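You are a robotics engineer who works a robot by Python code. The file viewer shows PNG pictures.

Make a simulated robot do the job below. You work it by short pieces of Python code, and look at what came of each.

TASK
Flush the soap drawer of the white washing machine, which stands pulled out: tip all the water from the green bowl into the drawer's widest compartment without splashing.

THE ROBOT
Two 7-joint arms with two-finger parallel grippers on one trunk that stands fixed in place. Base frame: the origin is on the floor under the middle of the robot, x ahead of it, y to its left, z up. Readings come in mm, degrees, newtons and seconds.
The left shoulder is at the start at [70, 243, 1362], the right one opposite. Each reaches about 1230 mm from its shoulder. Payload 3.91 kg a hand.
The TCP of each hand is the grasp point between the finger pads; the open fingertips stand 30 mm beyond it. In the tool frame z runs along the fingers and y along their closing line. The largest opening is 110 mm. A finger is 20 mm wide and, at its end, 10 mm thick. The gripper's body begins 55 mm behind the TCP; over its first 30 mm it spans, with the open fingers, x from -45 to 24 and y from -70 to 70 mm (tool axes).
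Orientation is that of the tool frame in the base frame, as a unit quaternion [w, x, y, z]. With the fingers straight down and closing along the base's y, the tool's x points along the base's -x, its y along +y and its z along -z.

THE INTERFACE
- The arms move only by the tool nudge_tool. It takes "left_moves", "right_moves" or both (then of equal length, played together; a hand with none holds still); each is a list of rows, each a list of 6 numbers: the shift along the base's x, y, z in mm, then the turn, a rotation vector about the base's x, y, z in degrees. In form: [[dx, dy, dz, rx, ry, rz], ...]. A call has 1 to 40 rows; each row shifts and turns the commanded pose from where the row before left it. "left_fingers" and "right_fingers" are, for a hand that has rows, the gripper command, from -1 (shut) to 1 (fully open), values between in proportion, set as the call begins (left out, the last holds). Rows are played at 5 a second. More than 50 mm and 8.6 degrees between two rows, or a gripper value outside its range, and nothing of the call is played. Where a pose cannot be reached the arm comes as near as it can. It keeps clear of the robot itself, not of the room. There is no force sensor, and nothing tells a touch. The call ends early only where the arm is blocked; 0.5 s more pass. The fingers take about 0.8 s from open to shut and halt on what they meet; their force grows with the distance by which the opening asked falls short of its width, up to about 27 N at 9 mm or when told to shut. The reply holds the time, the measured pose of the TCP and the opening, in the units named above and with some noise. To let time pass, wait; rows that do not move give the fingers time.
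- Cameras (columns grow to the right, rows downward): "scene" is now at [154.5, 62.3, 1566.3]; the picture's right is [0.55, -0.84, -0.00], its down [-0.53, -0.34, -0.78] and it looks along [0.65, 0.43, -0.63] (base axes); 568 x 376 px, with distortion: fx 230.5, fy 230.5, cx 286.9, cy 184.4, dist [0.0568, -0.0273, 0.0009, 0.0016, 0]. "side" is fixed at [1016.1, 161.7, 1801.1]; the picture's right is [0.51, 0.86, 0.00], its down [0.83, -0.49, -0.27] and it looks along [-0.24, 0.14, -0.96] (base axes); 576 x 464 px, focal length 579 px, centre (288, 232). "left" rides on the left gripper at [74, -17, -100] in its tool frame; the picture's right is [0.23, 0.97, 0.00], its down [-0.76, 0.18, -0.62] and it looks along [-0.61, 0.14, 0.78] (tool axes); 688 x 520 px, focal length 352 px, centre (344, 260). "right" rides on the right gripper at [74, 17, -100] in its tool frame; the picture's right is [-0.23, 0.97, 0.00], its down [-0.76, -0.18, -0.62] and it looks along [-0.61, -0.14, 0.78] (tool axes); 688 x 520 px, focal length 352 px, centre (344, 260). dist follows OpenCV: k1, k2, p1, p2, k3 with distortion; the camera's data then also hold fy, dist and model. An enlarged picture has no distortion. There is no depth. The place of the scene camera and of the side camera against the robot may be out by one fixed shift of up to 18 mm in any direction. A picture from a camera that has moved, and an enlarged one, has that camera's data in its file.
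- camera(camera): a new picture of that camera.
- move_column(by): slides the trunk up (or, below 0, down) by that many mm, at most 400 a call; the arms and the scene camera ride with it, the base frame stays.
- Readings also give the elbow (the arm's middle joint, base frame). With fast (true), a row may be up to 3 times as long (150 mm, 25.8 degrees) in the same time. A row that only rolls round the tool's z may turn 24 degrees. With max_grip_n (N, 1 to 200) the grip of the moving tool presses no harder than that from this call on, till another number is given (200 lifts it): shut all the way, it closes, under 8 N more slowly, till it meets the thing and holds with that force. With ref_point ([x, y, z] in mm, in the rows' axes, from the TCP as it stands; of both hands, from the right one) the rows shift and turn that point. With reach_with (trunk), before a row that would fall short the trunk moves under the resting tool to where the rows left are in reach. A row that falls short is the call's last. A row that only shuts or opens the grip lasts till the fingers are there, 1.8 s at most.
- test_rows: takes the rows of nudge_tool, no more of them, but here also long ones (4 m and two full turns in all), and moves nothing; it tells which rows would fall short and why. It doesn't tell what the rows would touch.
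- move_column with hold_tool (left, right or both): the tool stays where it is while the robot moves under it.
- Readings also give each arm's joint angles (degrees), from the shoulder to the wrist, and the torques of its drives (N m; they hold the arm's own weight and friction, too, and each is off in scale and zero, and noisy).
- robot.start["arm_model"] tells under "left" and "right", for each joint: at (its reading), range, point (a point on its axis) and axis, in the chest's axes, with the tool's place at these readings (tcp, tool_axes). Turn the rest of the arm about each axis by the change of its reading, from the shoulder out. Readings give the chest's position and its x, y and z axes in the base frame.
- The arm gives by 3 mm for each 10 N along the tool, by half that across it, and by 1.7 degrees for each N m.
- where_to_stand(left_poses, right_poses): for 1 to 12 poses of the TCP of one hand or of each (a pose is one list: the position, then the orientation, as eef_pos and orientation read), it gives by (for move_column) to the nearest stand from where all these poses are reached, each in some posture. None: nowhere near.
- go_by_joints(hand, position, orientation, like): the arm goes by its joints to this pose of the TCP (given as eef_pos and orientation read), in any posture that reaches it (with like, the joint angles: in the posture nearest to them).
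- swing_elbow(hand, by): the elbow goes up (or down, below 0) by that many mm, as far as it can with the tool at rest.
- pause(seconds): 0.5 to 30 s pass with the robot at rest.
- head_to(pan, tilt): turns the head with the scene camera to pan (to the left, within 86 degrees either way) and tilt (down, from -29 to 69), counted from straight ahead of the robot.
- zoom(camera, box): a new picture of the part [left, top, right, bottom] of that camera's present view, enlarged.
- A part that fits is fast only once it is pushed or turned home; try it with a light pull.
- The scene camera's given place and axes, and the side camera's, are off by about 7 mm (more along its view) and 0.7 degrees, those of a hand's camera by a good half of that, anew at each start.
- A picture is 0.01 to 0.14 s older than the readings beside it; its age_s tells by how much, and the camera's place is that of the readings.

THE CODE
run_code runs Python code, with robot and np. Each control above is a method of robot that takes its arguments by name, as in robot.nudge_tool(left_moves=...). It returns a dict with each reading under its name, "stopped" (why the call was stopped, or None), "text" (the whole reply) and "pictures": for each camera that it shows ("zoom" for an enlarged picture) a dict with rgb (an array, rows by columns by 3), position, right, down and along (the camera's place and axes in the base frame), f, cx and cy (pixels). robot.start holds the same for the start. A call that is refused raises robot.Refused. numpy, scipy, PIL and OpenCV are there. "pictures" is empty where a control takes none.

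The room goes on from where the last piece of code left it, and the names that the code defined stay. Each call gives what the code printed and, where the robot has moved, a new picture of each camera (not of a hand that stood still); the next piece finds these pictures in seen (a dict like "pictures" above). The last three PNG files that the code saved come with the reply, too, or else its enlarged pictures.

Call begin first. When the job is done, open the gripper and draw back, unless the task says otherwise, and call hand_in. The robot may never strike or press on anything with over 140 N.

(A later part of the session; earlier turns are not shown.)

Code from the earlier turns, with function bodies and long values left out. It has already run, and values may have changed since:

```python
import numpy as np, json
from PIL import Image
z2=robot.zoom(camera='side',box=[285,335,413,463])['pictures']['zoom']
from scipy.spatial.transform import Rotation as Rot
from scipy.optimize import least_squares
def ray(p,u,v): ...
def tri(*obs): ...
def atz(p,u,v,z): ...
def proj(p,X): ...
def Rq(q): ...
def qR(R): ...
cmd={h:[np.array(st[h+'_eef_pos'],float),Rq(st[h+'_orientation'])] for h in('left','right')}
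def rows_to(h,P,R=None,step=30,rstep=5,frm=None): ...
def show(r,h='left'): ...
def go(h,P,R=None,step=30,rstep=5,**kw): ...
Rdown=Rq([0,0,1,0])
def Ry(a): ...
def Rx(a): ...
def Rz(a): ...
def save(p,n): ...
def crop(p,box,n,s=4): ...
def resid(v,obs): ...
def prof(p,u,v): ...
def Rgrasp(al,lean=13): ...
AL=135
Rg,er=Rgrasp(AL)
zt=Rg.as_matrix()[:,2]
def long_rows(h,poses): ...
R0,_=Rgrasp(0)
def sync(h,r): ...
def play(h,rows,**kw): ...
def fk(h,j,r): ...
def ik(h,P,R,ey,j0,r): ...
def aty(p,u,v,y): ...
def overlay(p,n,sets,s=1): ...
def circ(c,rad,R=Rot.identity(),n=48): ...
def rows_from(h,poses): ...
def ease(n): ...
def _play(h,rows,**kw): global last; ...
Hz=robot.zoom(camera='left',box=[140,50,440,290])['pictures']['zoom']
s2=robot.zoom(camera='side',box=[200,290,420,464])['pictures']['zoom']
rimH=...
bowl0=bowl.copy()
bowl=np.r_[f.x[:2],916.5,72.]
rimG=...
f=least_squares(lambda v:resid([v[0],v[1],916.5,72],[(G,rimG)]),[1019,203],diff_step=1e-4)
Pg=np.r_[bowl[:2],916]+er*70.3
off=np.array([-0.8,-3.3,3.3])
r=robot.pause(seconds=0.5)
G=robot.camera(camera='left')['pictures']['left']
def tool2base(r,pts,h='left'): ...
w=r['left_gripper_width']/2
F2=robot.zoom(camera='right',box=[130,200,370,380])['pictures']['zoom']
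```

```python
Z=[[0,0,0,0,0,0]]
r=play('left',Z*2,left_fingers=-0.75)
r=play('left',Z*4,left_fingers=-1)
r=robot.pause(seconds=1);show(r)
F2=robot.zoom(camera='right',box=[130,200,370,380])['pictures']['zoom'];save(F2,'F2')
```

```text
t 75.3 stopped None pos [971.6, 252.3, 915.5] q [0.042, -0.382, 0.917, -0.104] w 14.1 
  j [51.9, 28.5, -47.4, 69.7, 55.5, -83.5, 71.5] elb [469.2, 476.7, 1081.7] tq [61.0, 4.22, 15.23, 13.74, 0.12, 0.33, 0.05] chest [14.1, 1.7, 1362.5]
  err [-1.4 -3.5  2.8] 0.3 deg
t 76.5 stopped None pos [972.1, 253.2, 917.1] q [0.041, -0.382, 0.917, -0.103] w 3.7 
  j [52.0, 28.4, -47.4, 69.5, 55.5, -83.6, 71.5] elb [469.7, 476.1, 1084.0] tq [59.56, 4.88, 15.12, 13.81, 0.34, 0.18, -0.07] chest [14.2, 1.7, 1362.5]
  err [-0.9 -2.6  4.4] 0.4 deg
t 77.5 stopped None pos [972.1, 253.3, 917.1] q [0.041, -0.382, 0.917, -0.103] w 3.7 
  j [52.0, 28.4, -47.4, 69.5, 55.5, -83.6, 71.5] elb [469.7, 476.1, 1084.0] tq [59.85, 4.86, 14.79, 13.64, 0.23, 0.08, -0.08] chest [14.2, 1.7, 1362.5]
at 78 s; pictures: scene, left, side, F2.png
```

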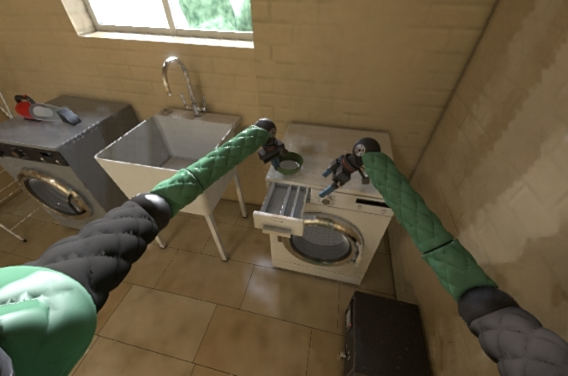

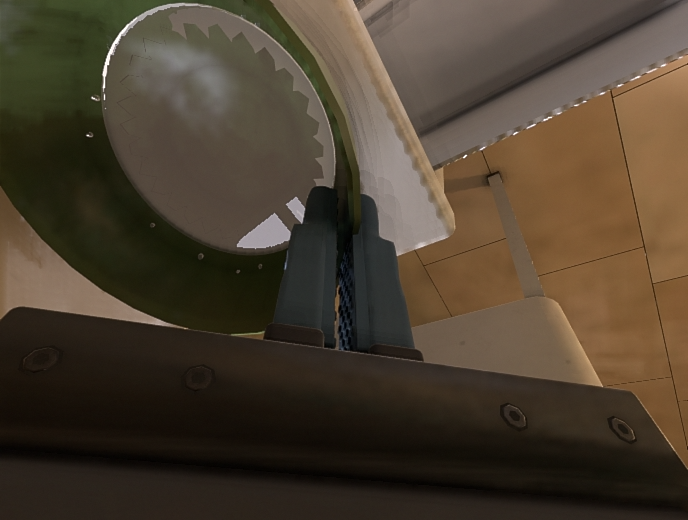

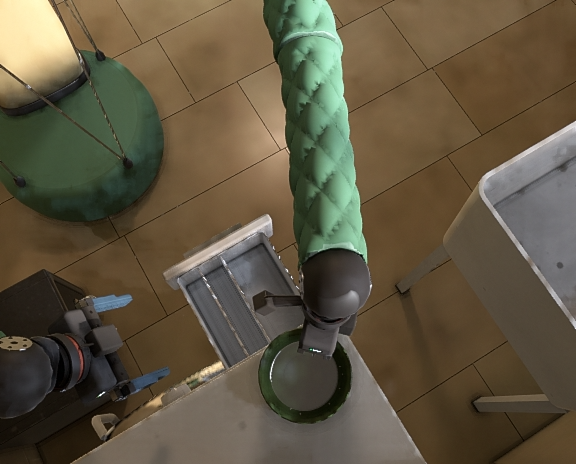

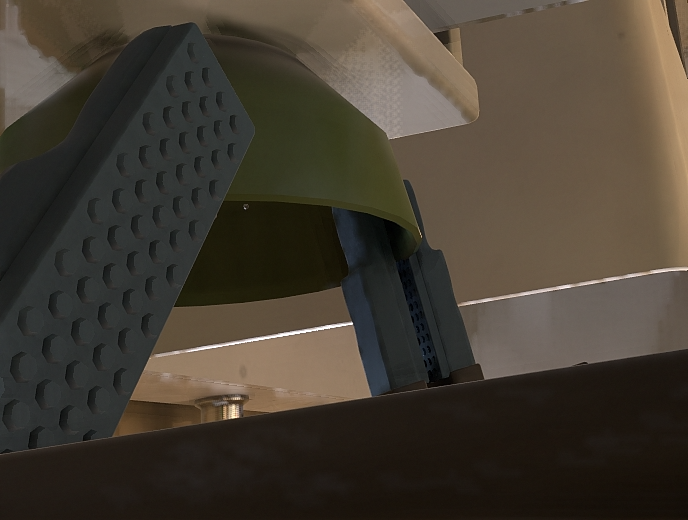

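```python
rg=r;G0=robot.camera(camera='left')['pictures']['left']
cmd_grasp=[cmd['left'][0].copy(),cmd['left'][1]]
def smooth(h,P,R=None,n=10,**kw):
    p0,R0_=cmd[h]
    if R is None:R=R0_
    rv=(R*R0_.inv()).as_rotvec();d=np.array(P,float)-p0
    return play(h,long_rows(h,[(p0+d*t,Rot.from_rotvec(rv*t)*R0_) for t in ease(n)]),**kw)
r=smooth('left',cmd['left'][0]+[0,0,22],n=12)
G1=robot.camera(camera='left')['pictures']['left']
r=robot.pause(seconds=2);show(r)
G2=robot.camera(camera='left')['pictures']['left']
Image.fromarray(np.vstack([G0['rgb'][:350,:450],G1['rgb'][:350,:450],G2['rgb'][:350,:450]])).save('cmp.png')
F2=robot.zoom(camera='right',box=[130,200,370,380])['pictures']['zoom'];save(F2,'F2')
```

```text
t 80.0 stopped None pos [971.3, 252.7, 939.0] q [0.044, -0.381, 0.918, -0.104] w 3.7 
  j [53.0, 29.2, -47.8, 71.2, 56.3, -84.8, 72.5] elb [474.8, 481.5, 1091.1] tq [65.23, 5.07, 17.52, 14.87, 0.24, 1.01, -0.01] chest [14.8, 1.0, 1362.2]
  err [-1.7 -3.1  4.3] 0.1 deg
t 82.0 stopped None pos [971.4, 252.8, 938.8] q [0.043, -0.381, 0.918, -0.104] w 3.7 
  j [53.0, 29.2, -47.8, 71.1, 56.3, -84.8, 72.5] elb [474.8, 481.5, 1091.1] tq [66.07, 4.42, 17.73, 15.07, 0.35, 0.89, -0.04] chest [14.8, 1.0, 1362.2]
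at 82 s; pictures: scene, left, side, cmp.png, F2.png
```

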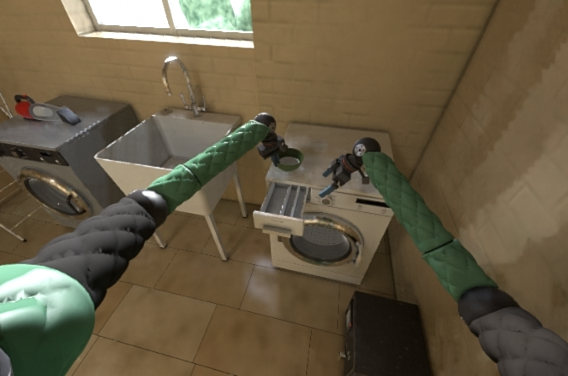

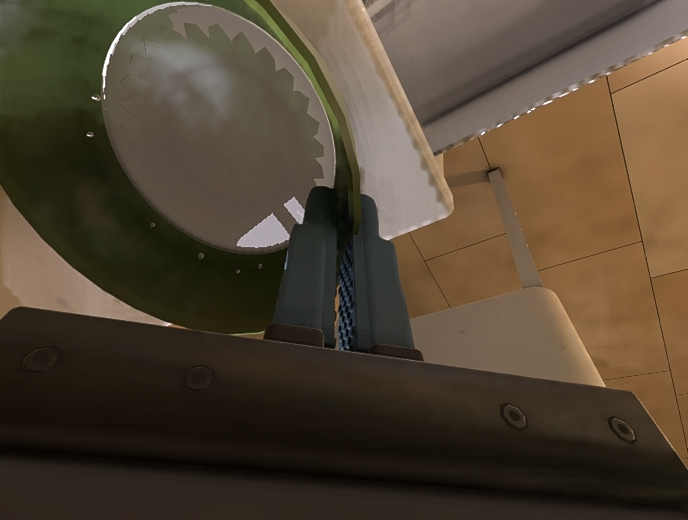

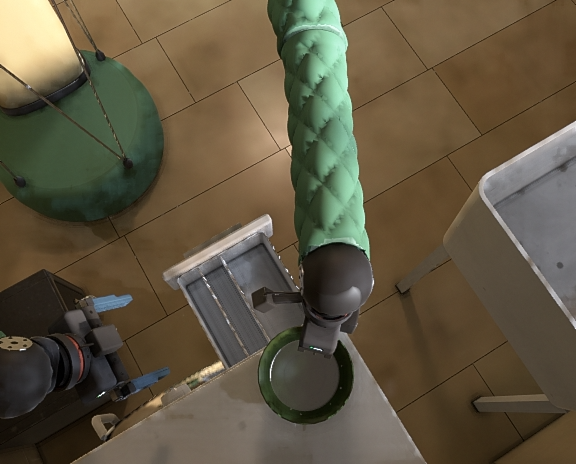

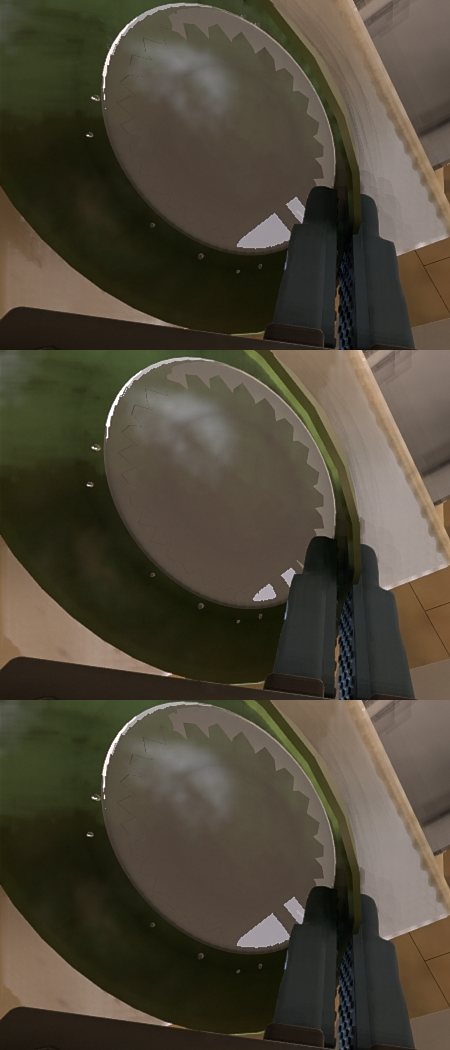

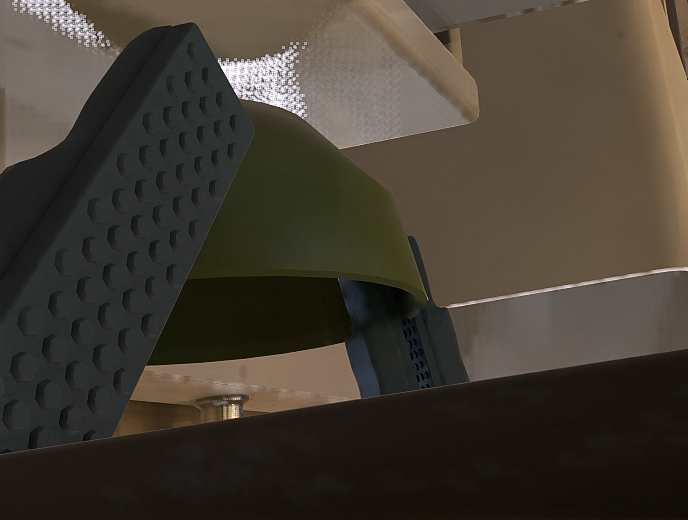

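```python
off=np.array([-1.5,-3.2,4.0])
c0=cmd['left'][0]-er*70.5
c1=np.array([912,224,945.])-off
poses=[]
for t in ease(40):
    R,e=Rgrasp(AL*(1-t));c=c0*(1-t)+c1*t
    poses.append((c+e*70.5,R))
rows=long_rows('left',poses);print(np.abs(rows).max(0))
r=play('left',rows)
r=robot.pause(seconds=1.5);show(r)
F2=robot.zoom(camera='right',box=[190,60,500,340])['pictures']['zoom'];save(F2,'F2')
s3=robot.zoom(camera='scene',box=[240,130,340,240])['pictures']['zoom'];save(s3,'s3')
```

```text
[2.  3.9 0.2 0.  0.  5.1]
t 90.3 stopped None pos [984.7, 224.7, 946.7] q [-0.081, 0.702, 0.703, -0.081] w 3.7 
  j [67.2, 21.6, -65.7, 51.6, 69.7, -99.6, -63.7] elb [548.9, 410.1, 1176.3] tq [73.24, 1.12, 15.63, 10.25, 0.36, -0.74, 0.06] chest [15.6, 1.8, 1358.8]
  err [ 0.7 -2.5  5.7] 0.2 deg
t 91.8 stopped None pos [984.4, 224.4, 946.2] q [-0.081, 0.702, 0.703, -0.082] w 3.7 
  j [67.2, 21.7, -65.7, 51.7, 69.6, -99.6, -63.6] elb [548.9, 410.1, 1176.3] tq [73.48, 0.91, 15.49, 10.63, 0.49, -0.77, -0.09] chest [15.6, 1.8, 1358.8]
at 92 s; pictures: scene, left, side, F2.png, s3.png
```

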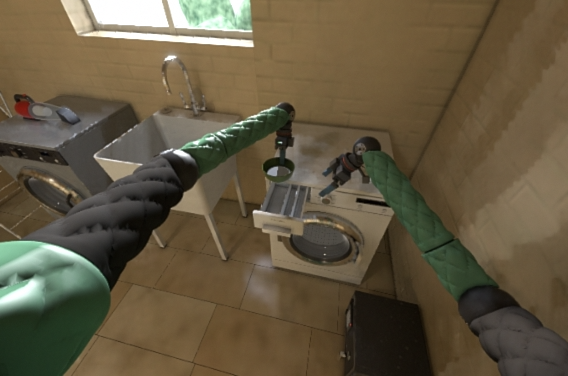

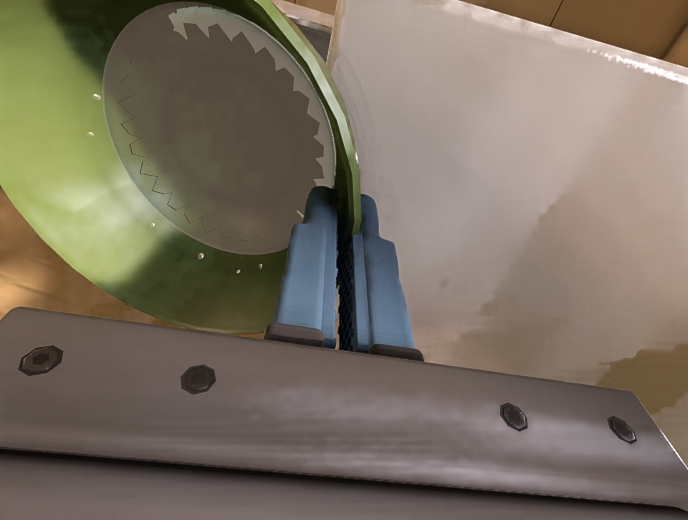

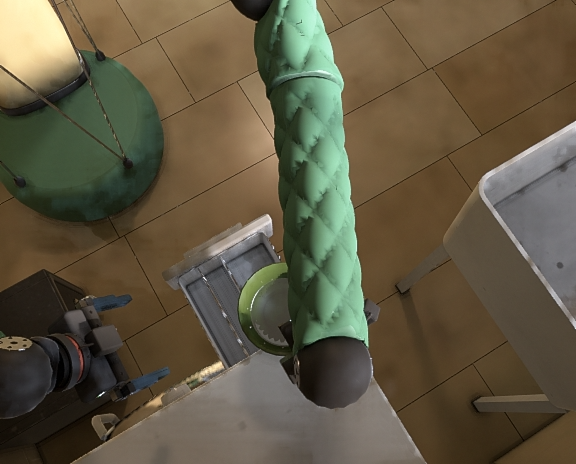

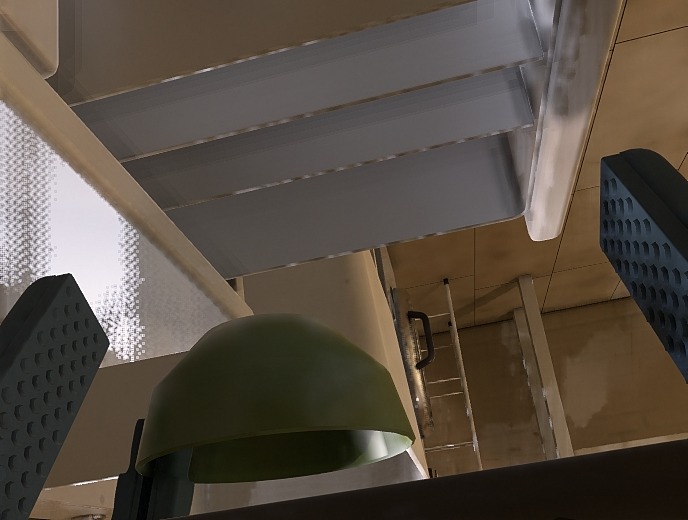

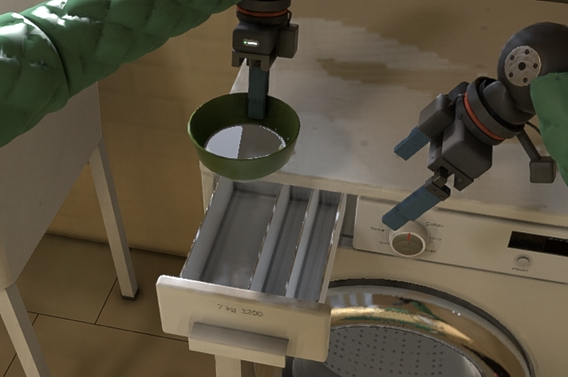

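```python
prof_o=[(72,0),(69,-12),(66,-25),(63.5,-37),(56,-45),(49,-53),(42,-60),(35,-67)]
cloud=np.vstack([circ([72,0,z],rad,n=180) for rad,z in prof_o])   # relative to the lip
gx,gy,gz=np.meshgrid(np.arange(-70,70,1.5),np.arange(-70,70,1.5),np.arange(-63,0,1.)+.5)
rin=np.interp(-gz,[0,36,63],[69,60.5,33]);ins=np.hypot(gx,gy)<rin
V=np.c_[gx[ins]+69,gy[ins],gz[ins]]
print('water mL',(V[:,2]<-41).sum()*2.25/1000,(V[:,2]<-38).sum()*2.25/1000)
LX=838
for th in range(0,121,5):
    X=Ry(-th).apply(cloud);x=X[:,0]+LX
    a=X[x>935,2];za=850-a.min() if len(a) else 0
    b=X[np.abs(X[:,1])>33,2];zb=814-b.min()
    print(th,'min lip z washer %.0f walls %.0f lowest %.0f'%(za,zb,X[:,2].min()),'cap mL %.0f'%((Ry(-th).apply(V)[:,2]<0).sum()*2.25/1000))
def line(a,b,n=25): return np.linspace(a,b,n)
drawer=np.vstack([line([767,267,813],[945,268,813]),line([767,181.5,813],[945,183,813]),line([767,136,813],[945,137,813]),line([767,136,813],[767,267,813])])
def bowlpts(r):
    Rt=Rq(r['left_orientation'])*R0.inv();lip=np.array(r['left_eef_pos'])+Rt.apply(LIP)
    return lip,np.vstack([lip+Rt.apply(circ([72,0,z],rad,n=36)) for rad,z in (prof_o[0],prof_o[3],prof_o[-1])])
LIP=np.array([-142.5,0,-3])
lip,bp=bowlpts(r);print(lip)
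overlay(F2,'F2o',[(drawer,(255,255,0)),(bp,(255,0,0))],1.5)
```

```text
water mL 137.98575 168.552
0 min lip z washer 917 walls 881 lowest -67 cap mL 666
5 min lip z washer 909 walls 875 lowest -64 cap mL 578
10 min lip z washer 901 walls 869 lowest -60 cap mL 494
15 min lip z washer 893 walls 863 lowest -55 cap mL 414
20 min lip z washer 886 walls 856 lowest -50 cap mL 336
25 min lip z washer 878 walls 849 lowest -45 cap mL 266
30 min lip z washer 871 walls 843 lowest -40 cap mL 204
35 min lip z washer 864 walls 837 lowest -34 cap mL 150
40 min lip z washer 856 walls 831 lowest -28 cap mL 107
45 min lip z washer 847 walls 827 lowest -21 cap mL 73
50 min lip z washer 838 walls 824 lowest -17 cap mL 49
55 min lip z washer 827 walls 820 lowest -14 cap mL 29
60 min lip z washer 816 walls 817 lowest -11 cap mL 16
65 min lip z washer 800 walls 813 lowest -8 cap mL 7
70 min lip z washer 779 walls 810 lowest -5 cap mL 3
75 min lip z washer 0 walls 806 lowest -1 cap mL 0
80 min lip z washer 0 walls 806 lowest 0 cap mL 0
85 min lip z washer 0 walls 806 lowest 0 cap mL 0
90 min lip z washer 0 walls 806 lowest 0 cap mL 0
95 min lip z washer 0 walls 806 lowest 0 cap mL 0
100 min lip z washer 0 walls 806 lowest 0 cap mL 0
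105 min lip z washer 0 walls 806 lowest 0 cap mL 0
110 min lip z washer 0 walls 806 lowest 0 cap mL 0
115 min lip z washer 0 walls 806 lowest 0 cap mL 0
120 min lip z washer 0 walls 807 lowest 0 cap mL 0
[841.9 224.2 943.8]
at 92 s; pictures: F2o.png
```

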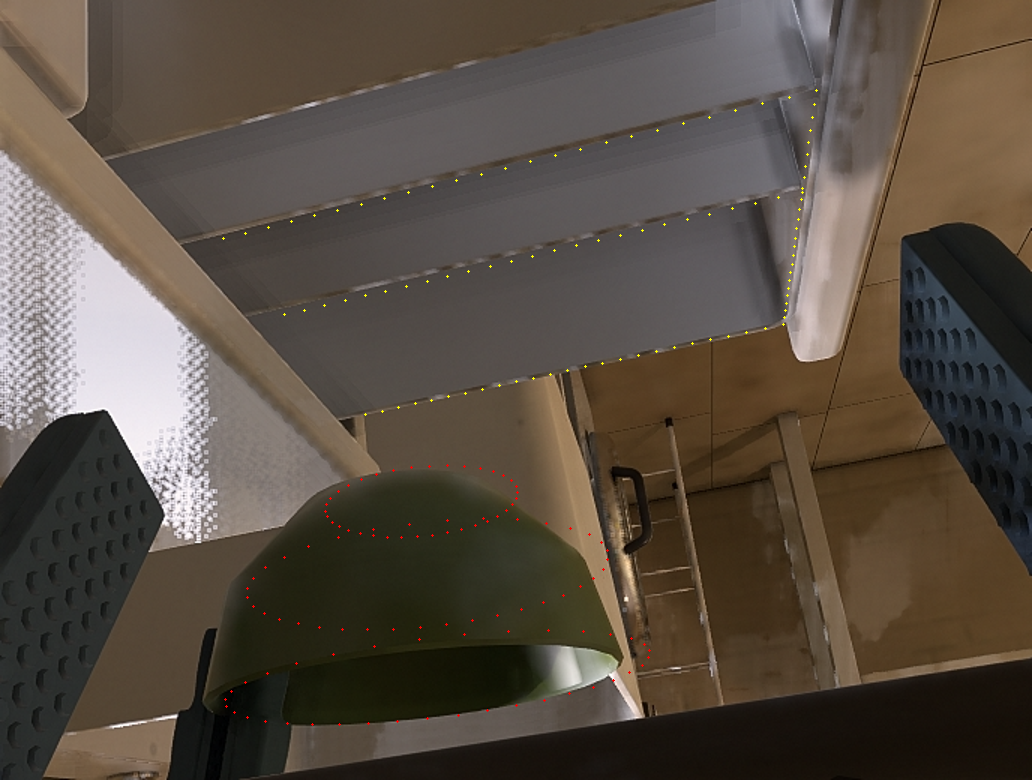

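```python
def lipz(th): return np.interp(th,[0,10,20,25,30,35,40,45,50,55,60,70,80,120],[940,920,899,888,877,868,858,849,841,835,831,827,825,825])
LXY=np.array([826,224.5]);off=np.array([0,-2.8,5.0])
def pose(th):
    Rt=Ry(-th);return np.r_[LXY,lipz(th)]-Rt.apply(LIP)-off,Rt*R0
def look(r,n=''):
    lip,bp=bowlpts(r);print('lip',lip,'tilt %.1f'%np.degrees((Rq(r['left_orientation'])*R0.inv()).magnitude()))
    global F2,s3
    F2=robot.zoom(camera='right',box=[230,80,490,310])['pictures']['zoom']
    s3=robot.zoom(camera='scene',box=[250,160,320,230])['pictures']['zoom']
    Image.fromarray(F2['rgb'][::-1,::-1]).save('F2.png');save(s3,'s3')
r=smooth('left',*pose(0),n=6)
r=play('left',long_rows('left',[pose(26*t) for t in ease(30)]))
r=robot.pause(seconds=1);look(r)
overlay(s3,'s3o',[(drawer,(255,255,0)),(bowlpts(r)[1],(255,0,0))],1.8)
```

```text
t 93.5 stopped None pos [968.6, 224.5, 940.7] q [-0.081, 0.702, 0.703, -0.082] w 3.7 
  j [65.8, 23.4, -65.2, 55.8, 69.7, -100.0, -61.6] elb [542.0, 425.9, 1167.5] tq [72.27, 1.61, 16.41, 10.86, 0.36, -0.9, 0.06] chest [15.4, 2.0, 1358.8]
  err [ 0.1 -2.8  2.7] 0.3 deg
t 99.5 stopped None pos [951.4, 224.5, 948.7] q [0.08, 0.702, 0.703, 0.078] w 3.7 
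  j [60.4, 33.2, -64.8, 78.0, 56.2, -81.5, -50.7] elb [488.0, 511.0, 1143.5] tq [64.19, 3.27, 20.51, 11.38, -0.04, 0.41, -0.05] chest [16.6, 0.1, 1362.3]
  err [-1.4 -2.8  2.7] 0.2 deg
lip [825.1 223.6 884.4] tilt 26.0
at 101 s; pictures: scene, left, side, F2.png, s3.png, s3o.png
```

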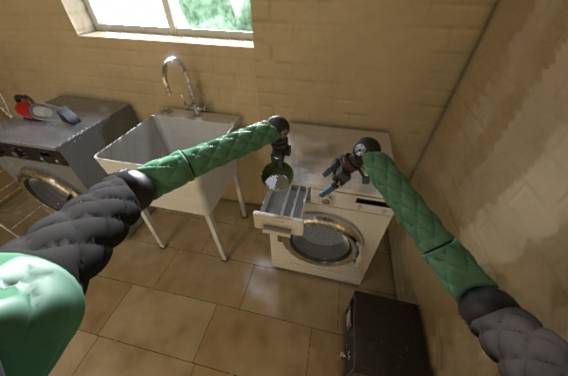

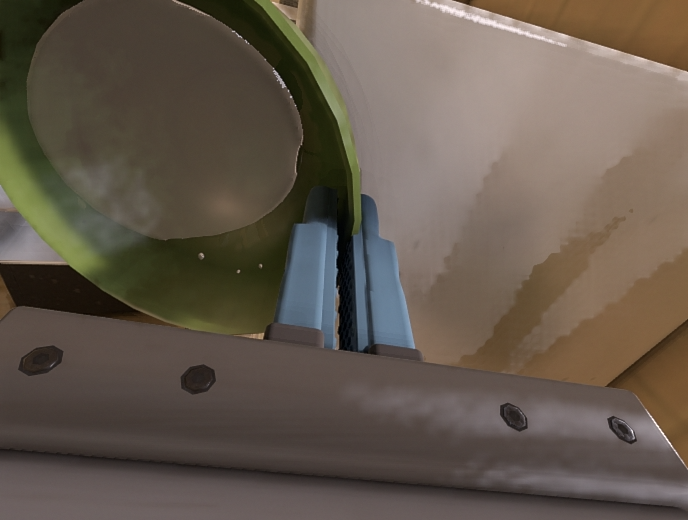

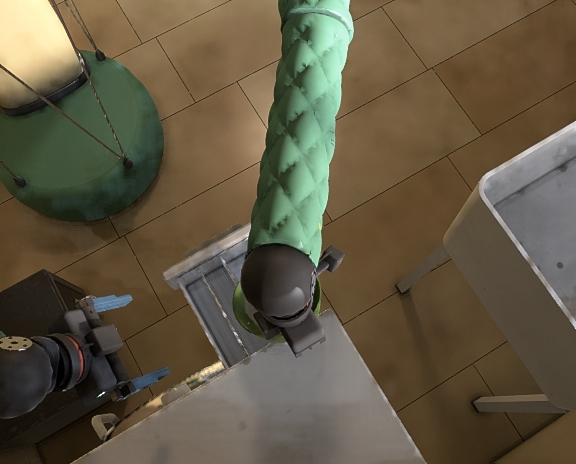

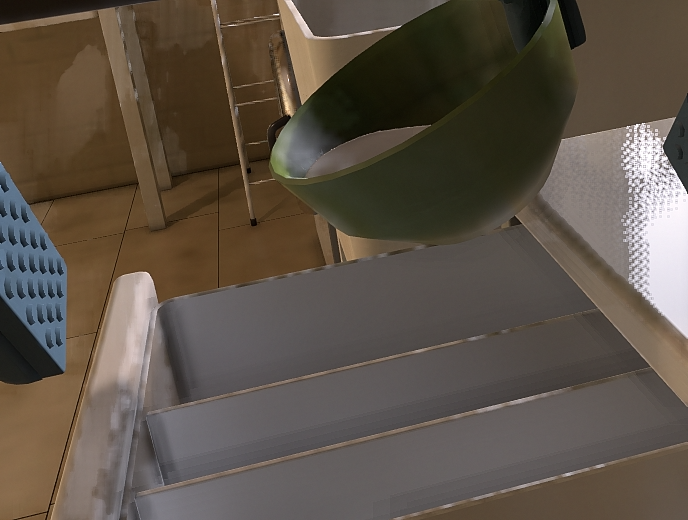

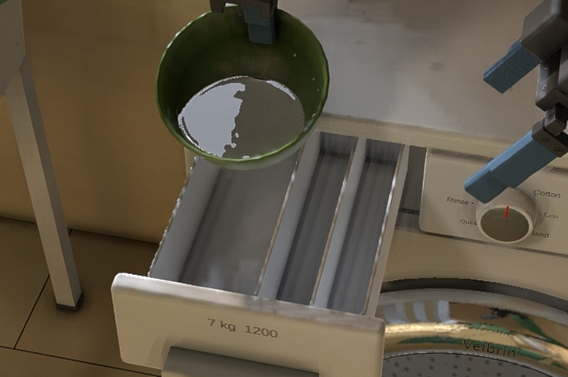

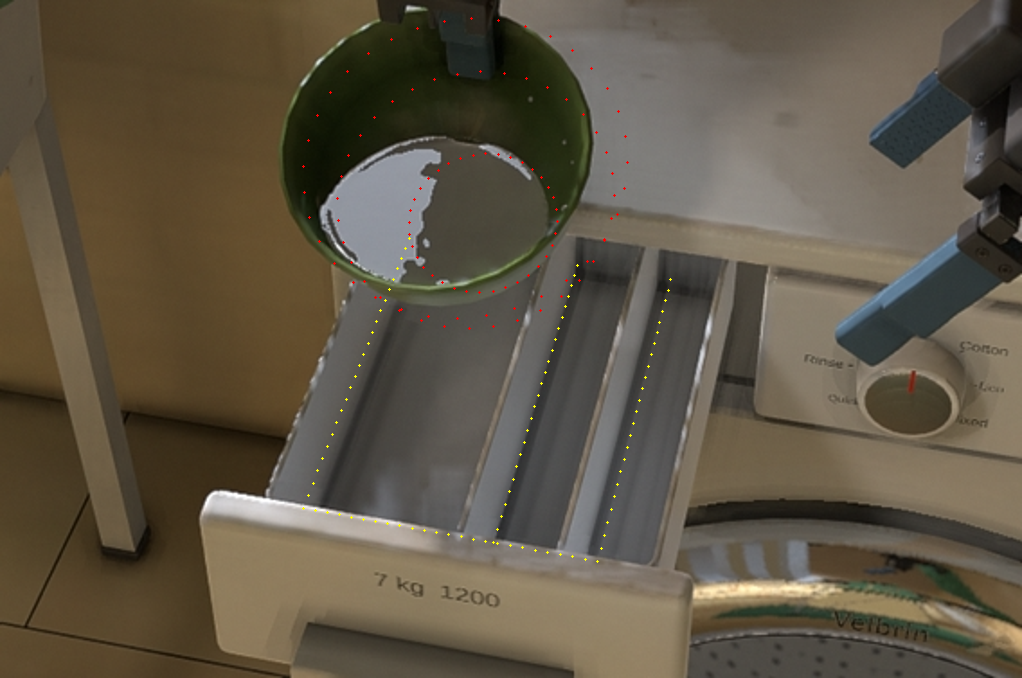

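```python
LXY=np.array([828,228.]);off=np.array([-1,-2.8,3.5])
r=smooth('left',*pose(26),n=5)
r=play('left',long_rows('left',[pose(t) for t in np.linspace(26,42,41)[1:]]))
look(r)
```

```text
t 101.9 stopped None pos [954.0, 228.0, 951.8] q [0.08, 0.703, 0.702, 0.08] w 3.7 
  j [60.6, 33.3, -64.8, 77.9, 56.0, -81.7, -50.9] elb [486.5, 512.5, 1144.2] tq [64.43, 3.59, 20.6, 10.95, -0.16, 0.21, -0.18] chest [16.5, 0.1, 1362.3]
  err [-1.8 -2.8  4.3] 0.1 deg
t 110.4 stopped None pos [931.0, 227.4, 953.4] q [0.178, 0.684, 0.685, 0.176] w 3.7 
  j [56.1, 38.5, -64.6, 89.4, 42.7, -71.3, -42.2] elb [446.2, 550.6, 1126.8] tq [59.17, 4.69, 21.64, 11.05, -0.57, 0.79, -0.1] chest [15.8, 2.3, 1360.6]
  err [-1.9 -3.4  4.9] 0.2 deg
lip [827.1 227.  855.8] tilt 42.0
at 111 s; pictures: scene, left, side, F2.png, s3.png
```

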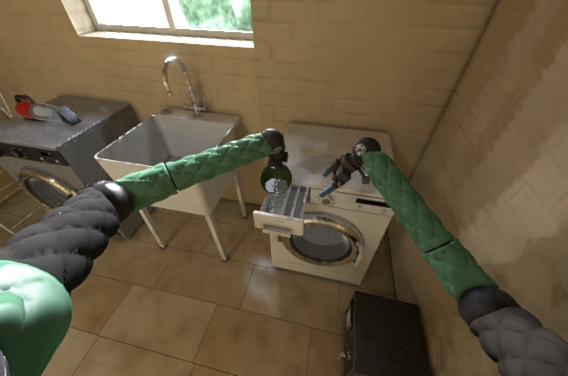

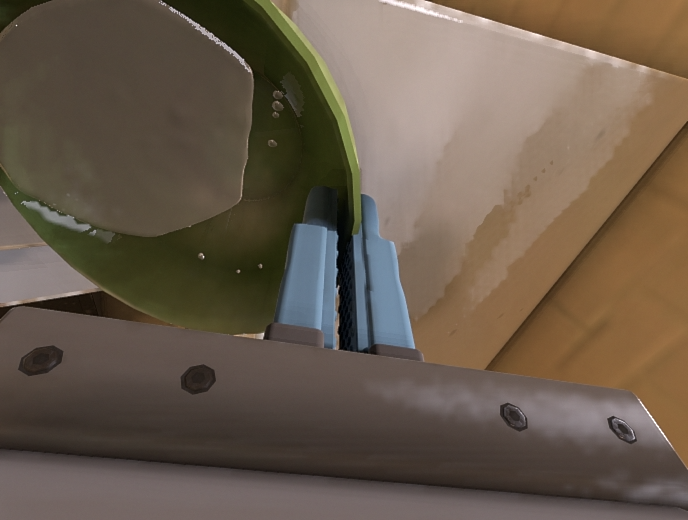

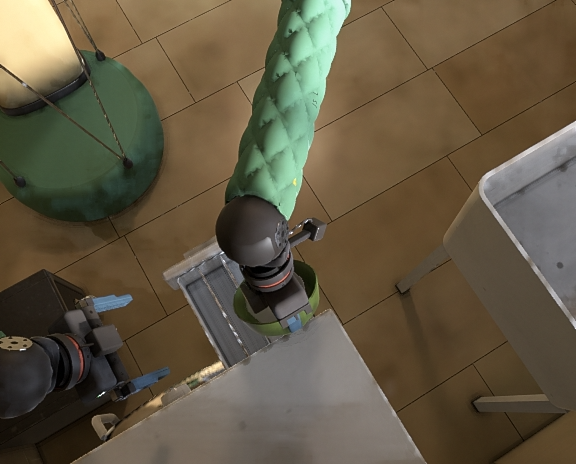

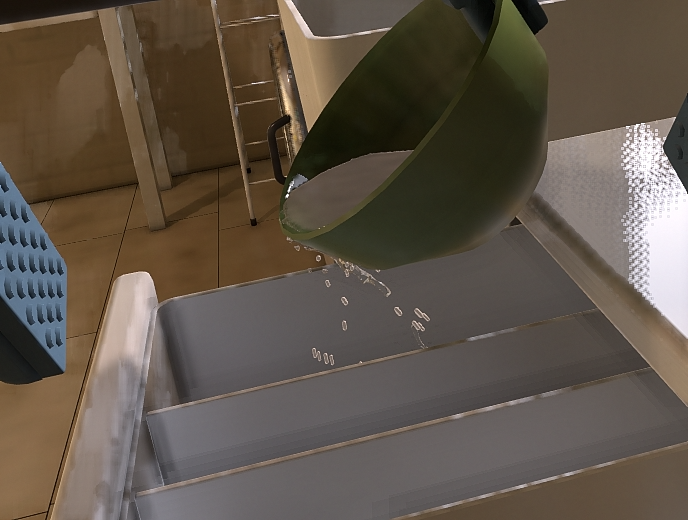

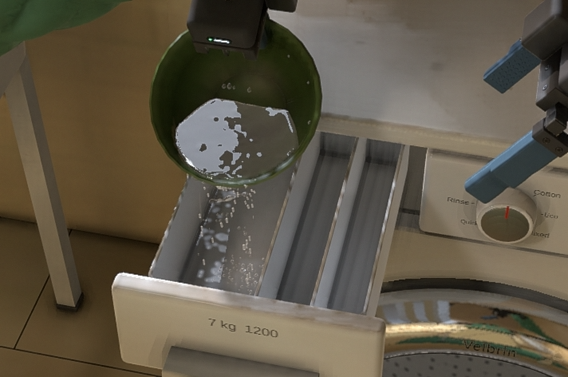

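```python
r=play('left',long_rows('left',[pose(t) for t in np.linspace(42,56,41)[1:]]))
look(r)
```

```text
t 122.5 stopped None pos [904.8, 226.3, 955.5] q [0.262, 0.656, 0.658, 0.26] w 3.5 
  j [51.0, 42.1, -64.0, 97.8, 26.8, -64.0, -33.2] elb [408.8, 581.3, 1106.5] tq [53.97, 6.49, 20.83, 12.32, -1.13, 0.79, -0.08] chest [14.1, 2.4, 1361.3]
  err [-1.4 -4.5  5. ] 0.4 deg
lip [828.3 225.7 835.2] tilt 56.3
at 123 s; pictures: scene, left, side, F2.png, s3.png
```

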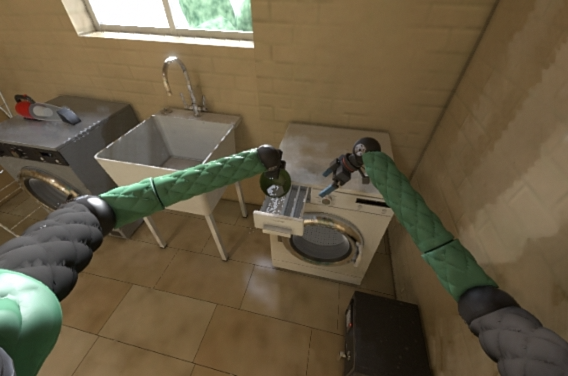

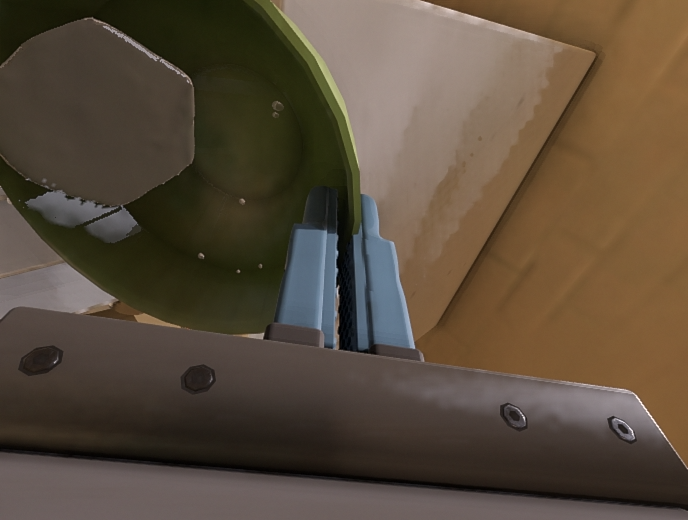

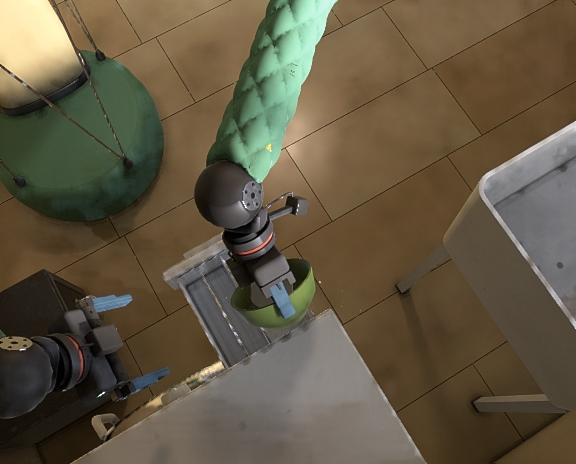

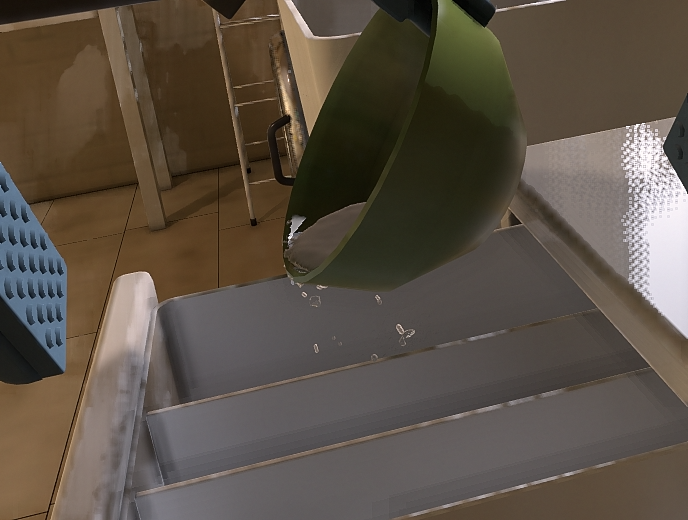

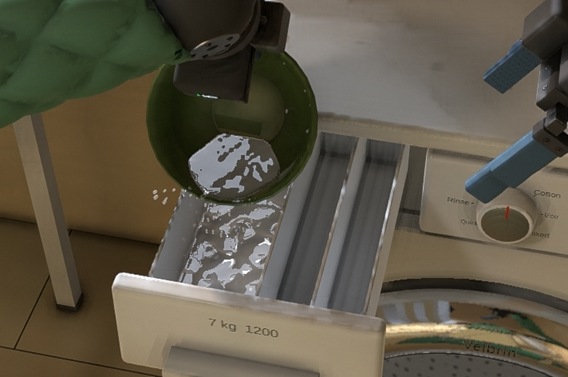

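```python
sa=robot.zoom(camera='side',box=[270,240,390,336])['pictures']['zoom'];save(sa,'sa')
sb=robot.zoom(camera='scene',box=[245,175,305,215])['pictures']['zoom'];save(sb,'sb')
Fb=robot.zoom(camera='right',box=[270,130,430,250])['pictures']['zoom'];Image.fromarray(Fb['rgb'][::-1,::-1]).save('Fb.png')
```

```text
at 127 s; pictures: sa.png, sb.png, Fb.png
```

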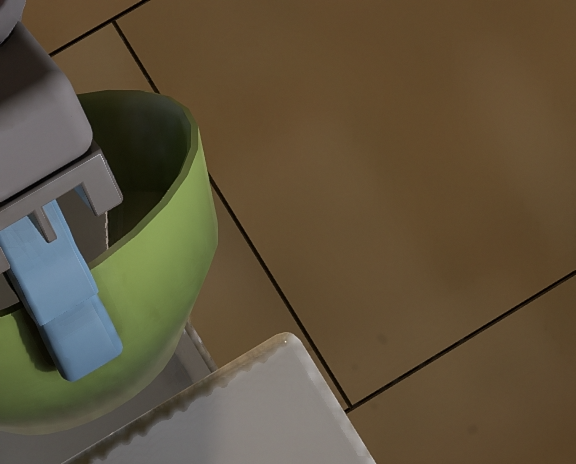

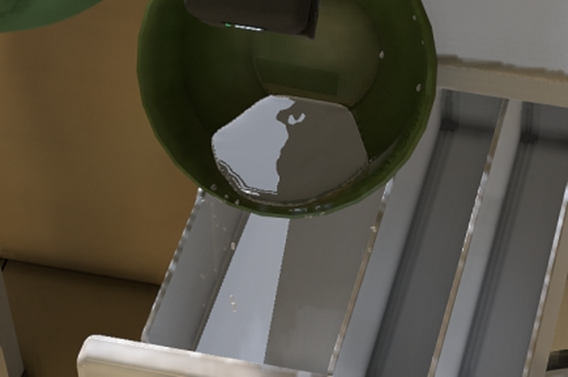

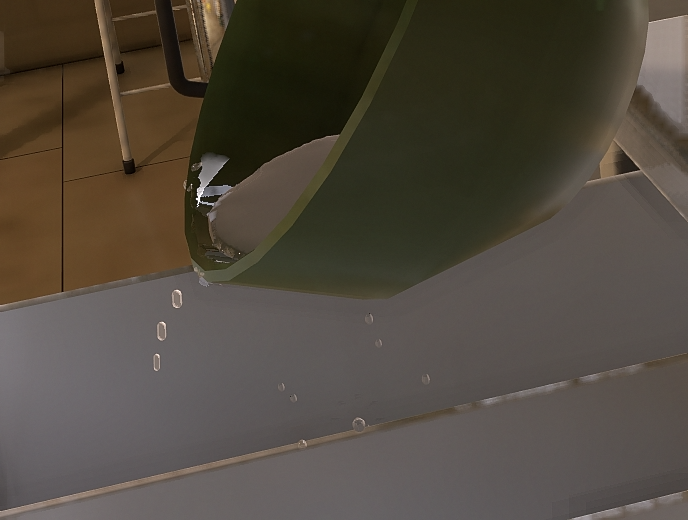

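```python
def fl(p,u,v): return (p['rgb'].shape[1]-1-u,p['rgb'].shape[0]-1-v)
print('lip',aty(Fb,*fl(Fb,200,278),226),'bend',aty(Fb,*fl(Fb,385,297),222))
print('left wall',aty(Fb,*fl(Fb,100,288),267),'div',aty(Fb,*fl(Fb,303,443),182))
for th in (56,60,65,70,75,80,90,100,110):
    X=Ry(-th).apply(cloud);b=X[np.abs(X[:,1])>36,2];print(th,round(813-b.min()),end='; ')
```

```text
lip [832.2 226.  831.4] bend [875. 222. 818.]
left wall [805.7 267.  812.9] div [847.5 182.  810.6]
56 817; 60 814; 65 810; 70 806; 75 804; 80 802; 90 803; 100 804; 110 804;
at 127 s; pictures: none, as the robot has not moved
```

```python
def lipz(th): return np.interp(th,[0,10,20,25,30,35,40,45,50,56,58,60,65,70,75,120],[940,920,899,888,877,868,858,849,841,834.2,829,826,822,819,817,817])
r=play('left',long_rows('left',[pose(t) for t in np.linspace(56,72,41)[1:]]))
look(r)
```

```text
t 135.2 stopped None pos [869.8, 227.1, 956.2] q [0.348, 0.616, 0.615, 0.348] w 3.5 
  j [43.8, 44.7, -62.7, 104.6, 4.7, -58.0, -21.7] elb [361.6, 599.1, 1083.4] tq [48.21, 8.55, 20.82, 13.74, -1.65, 0.75, 0.02] chest [13.4, 2.6, 1361.8]
  err [-0.4 -3.7  5. ] 0.1 deg
lip [828.5 227.2 819.8] tilt 72.0
at 136 s; pictures: scene, left, side, F2.png, s3.png
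```

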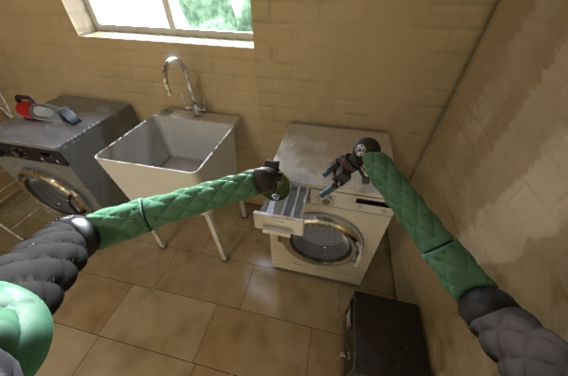

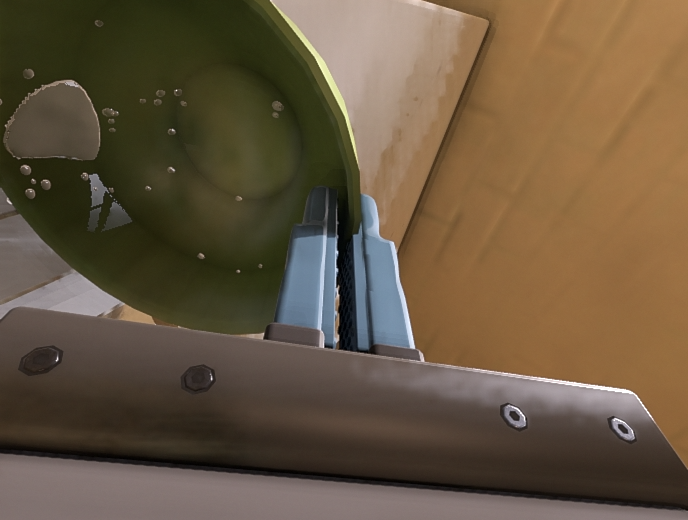

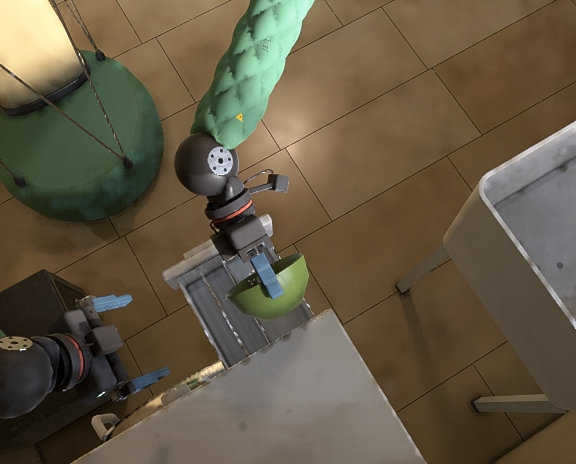

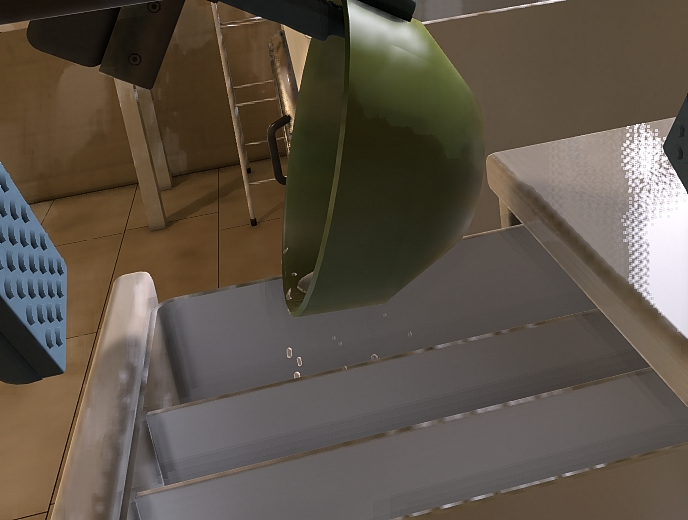

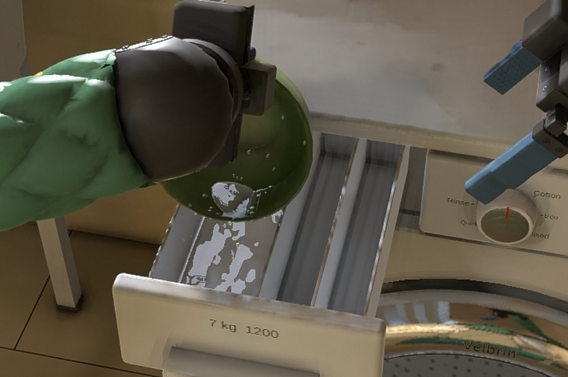

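```python
r=play('left',long_rows('left',[pose(t) for t in np.linspace(72,90,31)[1:]]))
r=play('left',long_rows('left',[pose(t) for t in np.linspace(90,110,21)[1:]]))
r=robot.pause(seconds=6);show(r)
look(r)
```

```text
t 143.9 stopped None pos [824.9, 227.7, 960.3] q [0.441, 0.554, 0.553, 0.439] w 3.5 
  j [34.3, 46.1, -59.4, 109.6, -23.5, -54.1, -7.7] elb [311.4, 611.9, 1043.1] tq [43.27, 10.08, 19.5, 14.63, -1.74, 0.42, -0.03] chest [13.2, 3.1, 1360.2]
  err [-1.1 -3.1  4.3] 0.2 deg
t 148.3 stopped None pos [776.5, 226.6, 950.9] q [0.532, 0.469, 0.468, 0.528] w 3.5 
  j [24.3, 44.9, -56.5, 109.0, -58.5, -53.4, 11.7] elb [255.4, 604.7, 1004.0] tq [35.9, 11.27, 16.59, 16.72, -1.85, -0.54, -0.08] chest [13.3, 1.7, 1362.7]
  err [-0.9 -4.2  4.5] 0.3 deg
t 154.3 stopped None pos [776.3, 226.7, 951.0] q [0.532, 0.469, 0.468, 0.528] w 3.5 
  j [24.3, 44.9, -56.5, 109.0, -58.5, -53.4, 11.6] elb [255.4, 604.7, 1004.0] tq [35.07, 10.82, 16.62, 17.47, -1.98, -0.48, -0.09] chest [13.2, 1.7, 1362.7]
lip [828.  226.1 818.2] tilt 110.0
at 154 s; pictures: scene, left, side, F2.png, s3.png
```

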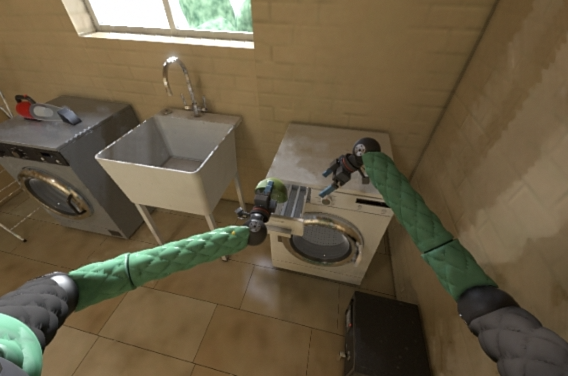

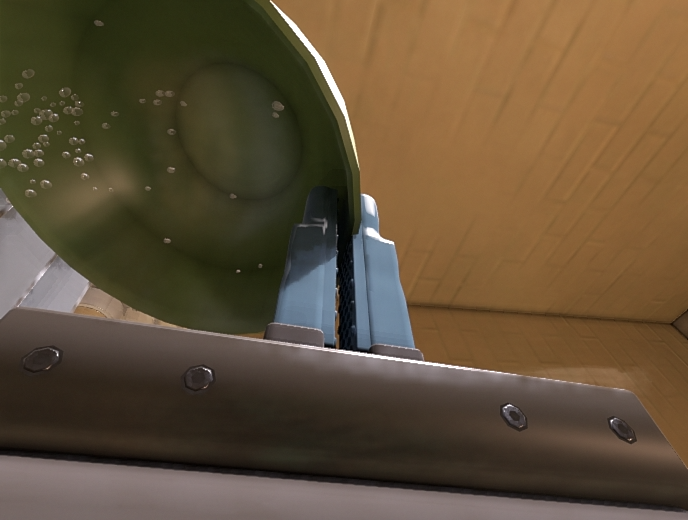

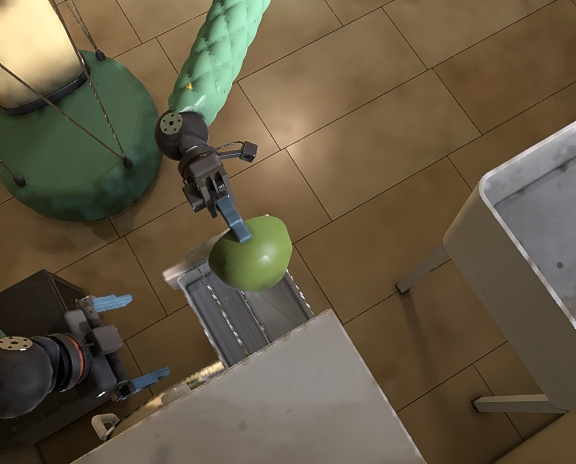

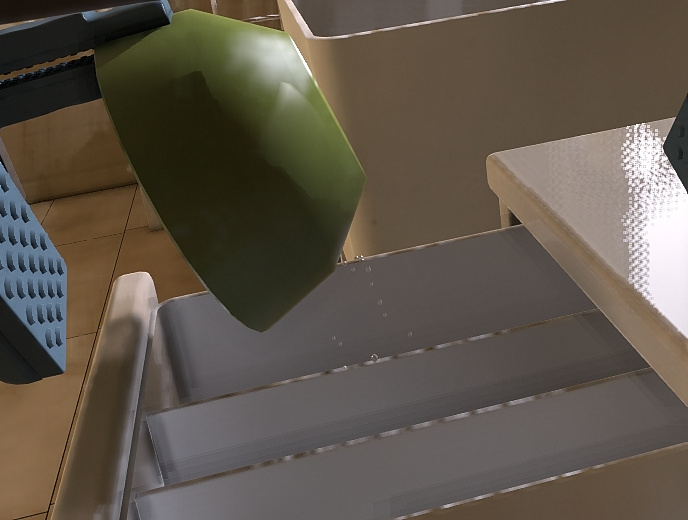

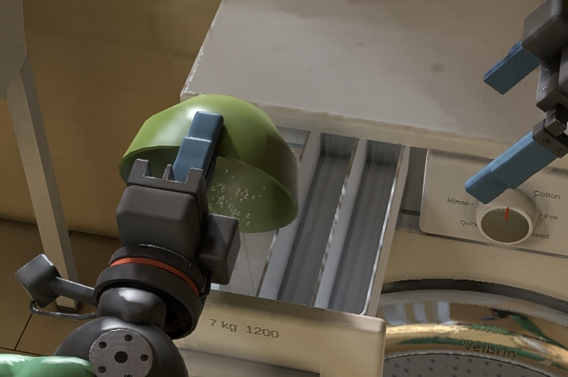

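```python
r=robot.pause(seconds=5)
def poseb(th):
    P,R=pose(th);return P+np.array([0,0,np.interp(th,[0,60,95,110],[12,14,6,0])]),R
r=play('left',long_rows('left',[poseb(110*(1-t)) for t in ease(40)]))
r=robot.pause(seconds=1);look(r)
```

```text
t 167.3 stopped None pos [969.9, 227.0, 955.2] q [-0.077, 0.704, 0.702, -0.079] w 3.5 
  j [66.1, 23.8, -64.5, 56.5, 69.4, -100.7, -61.8] elb [541.4, 432.5, 1170.6] tq [70.9, 1.03, 16.37, 10.97, 0.4, -0.58, -0.05] chest [15.7, 1.3, 1361.6]
  err [-1.6 -3.8  3.7] 0.4 deg
lip [827.6 227.1 951.5] tilt 0.4
at 168 s; pictures: scene, left, side, F2.png, s3.png
```

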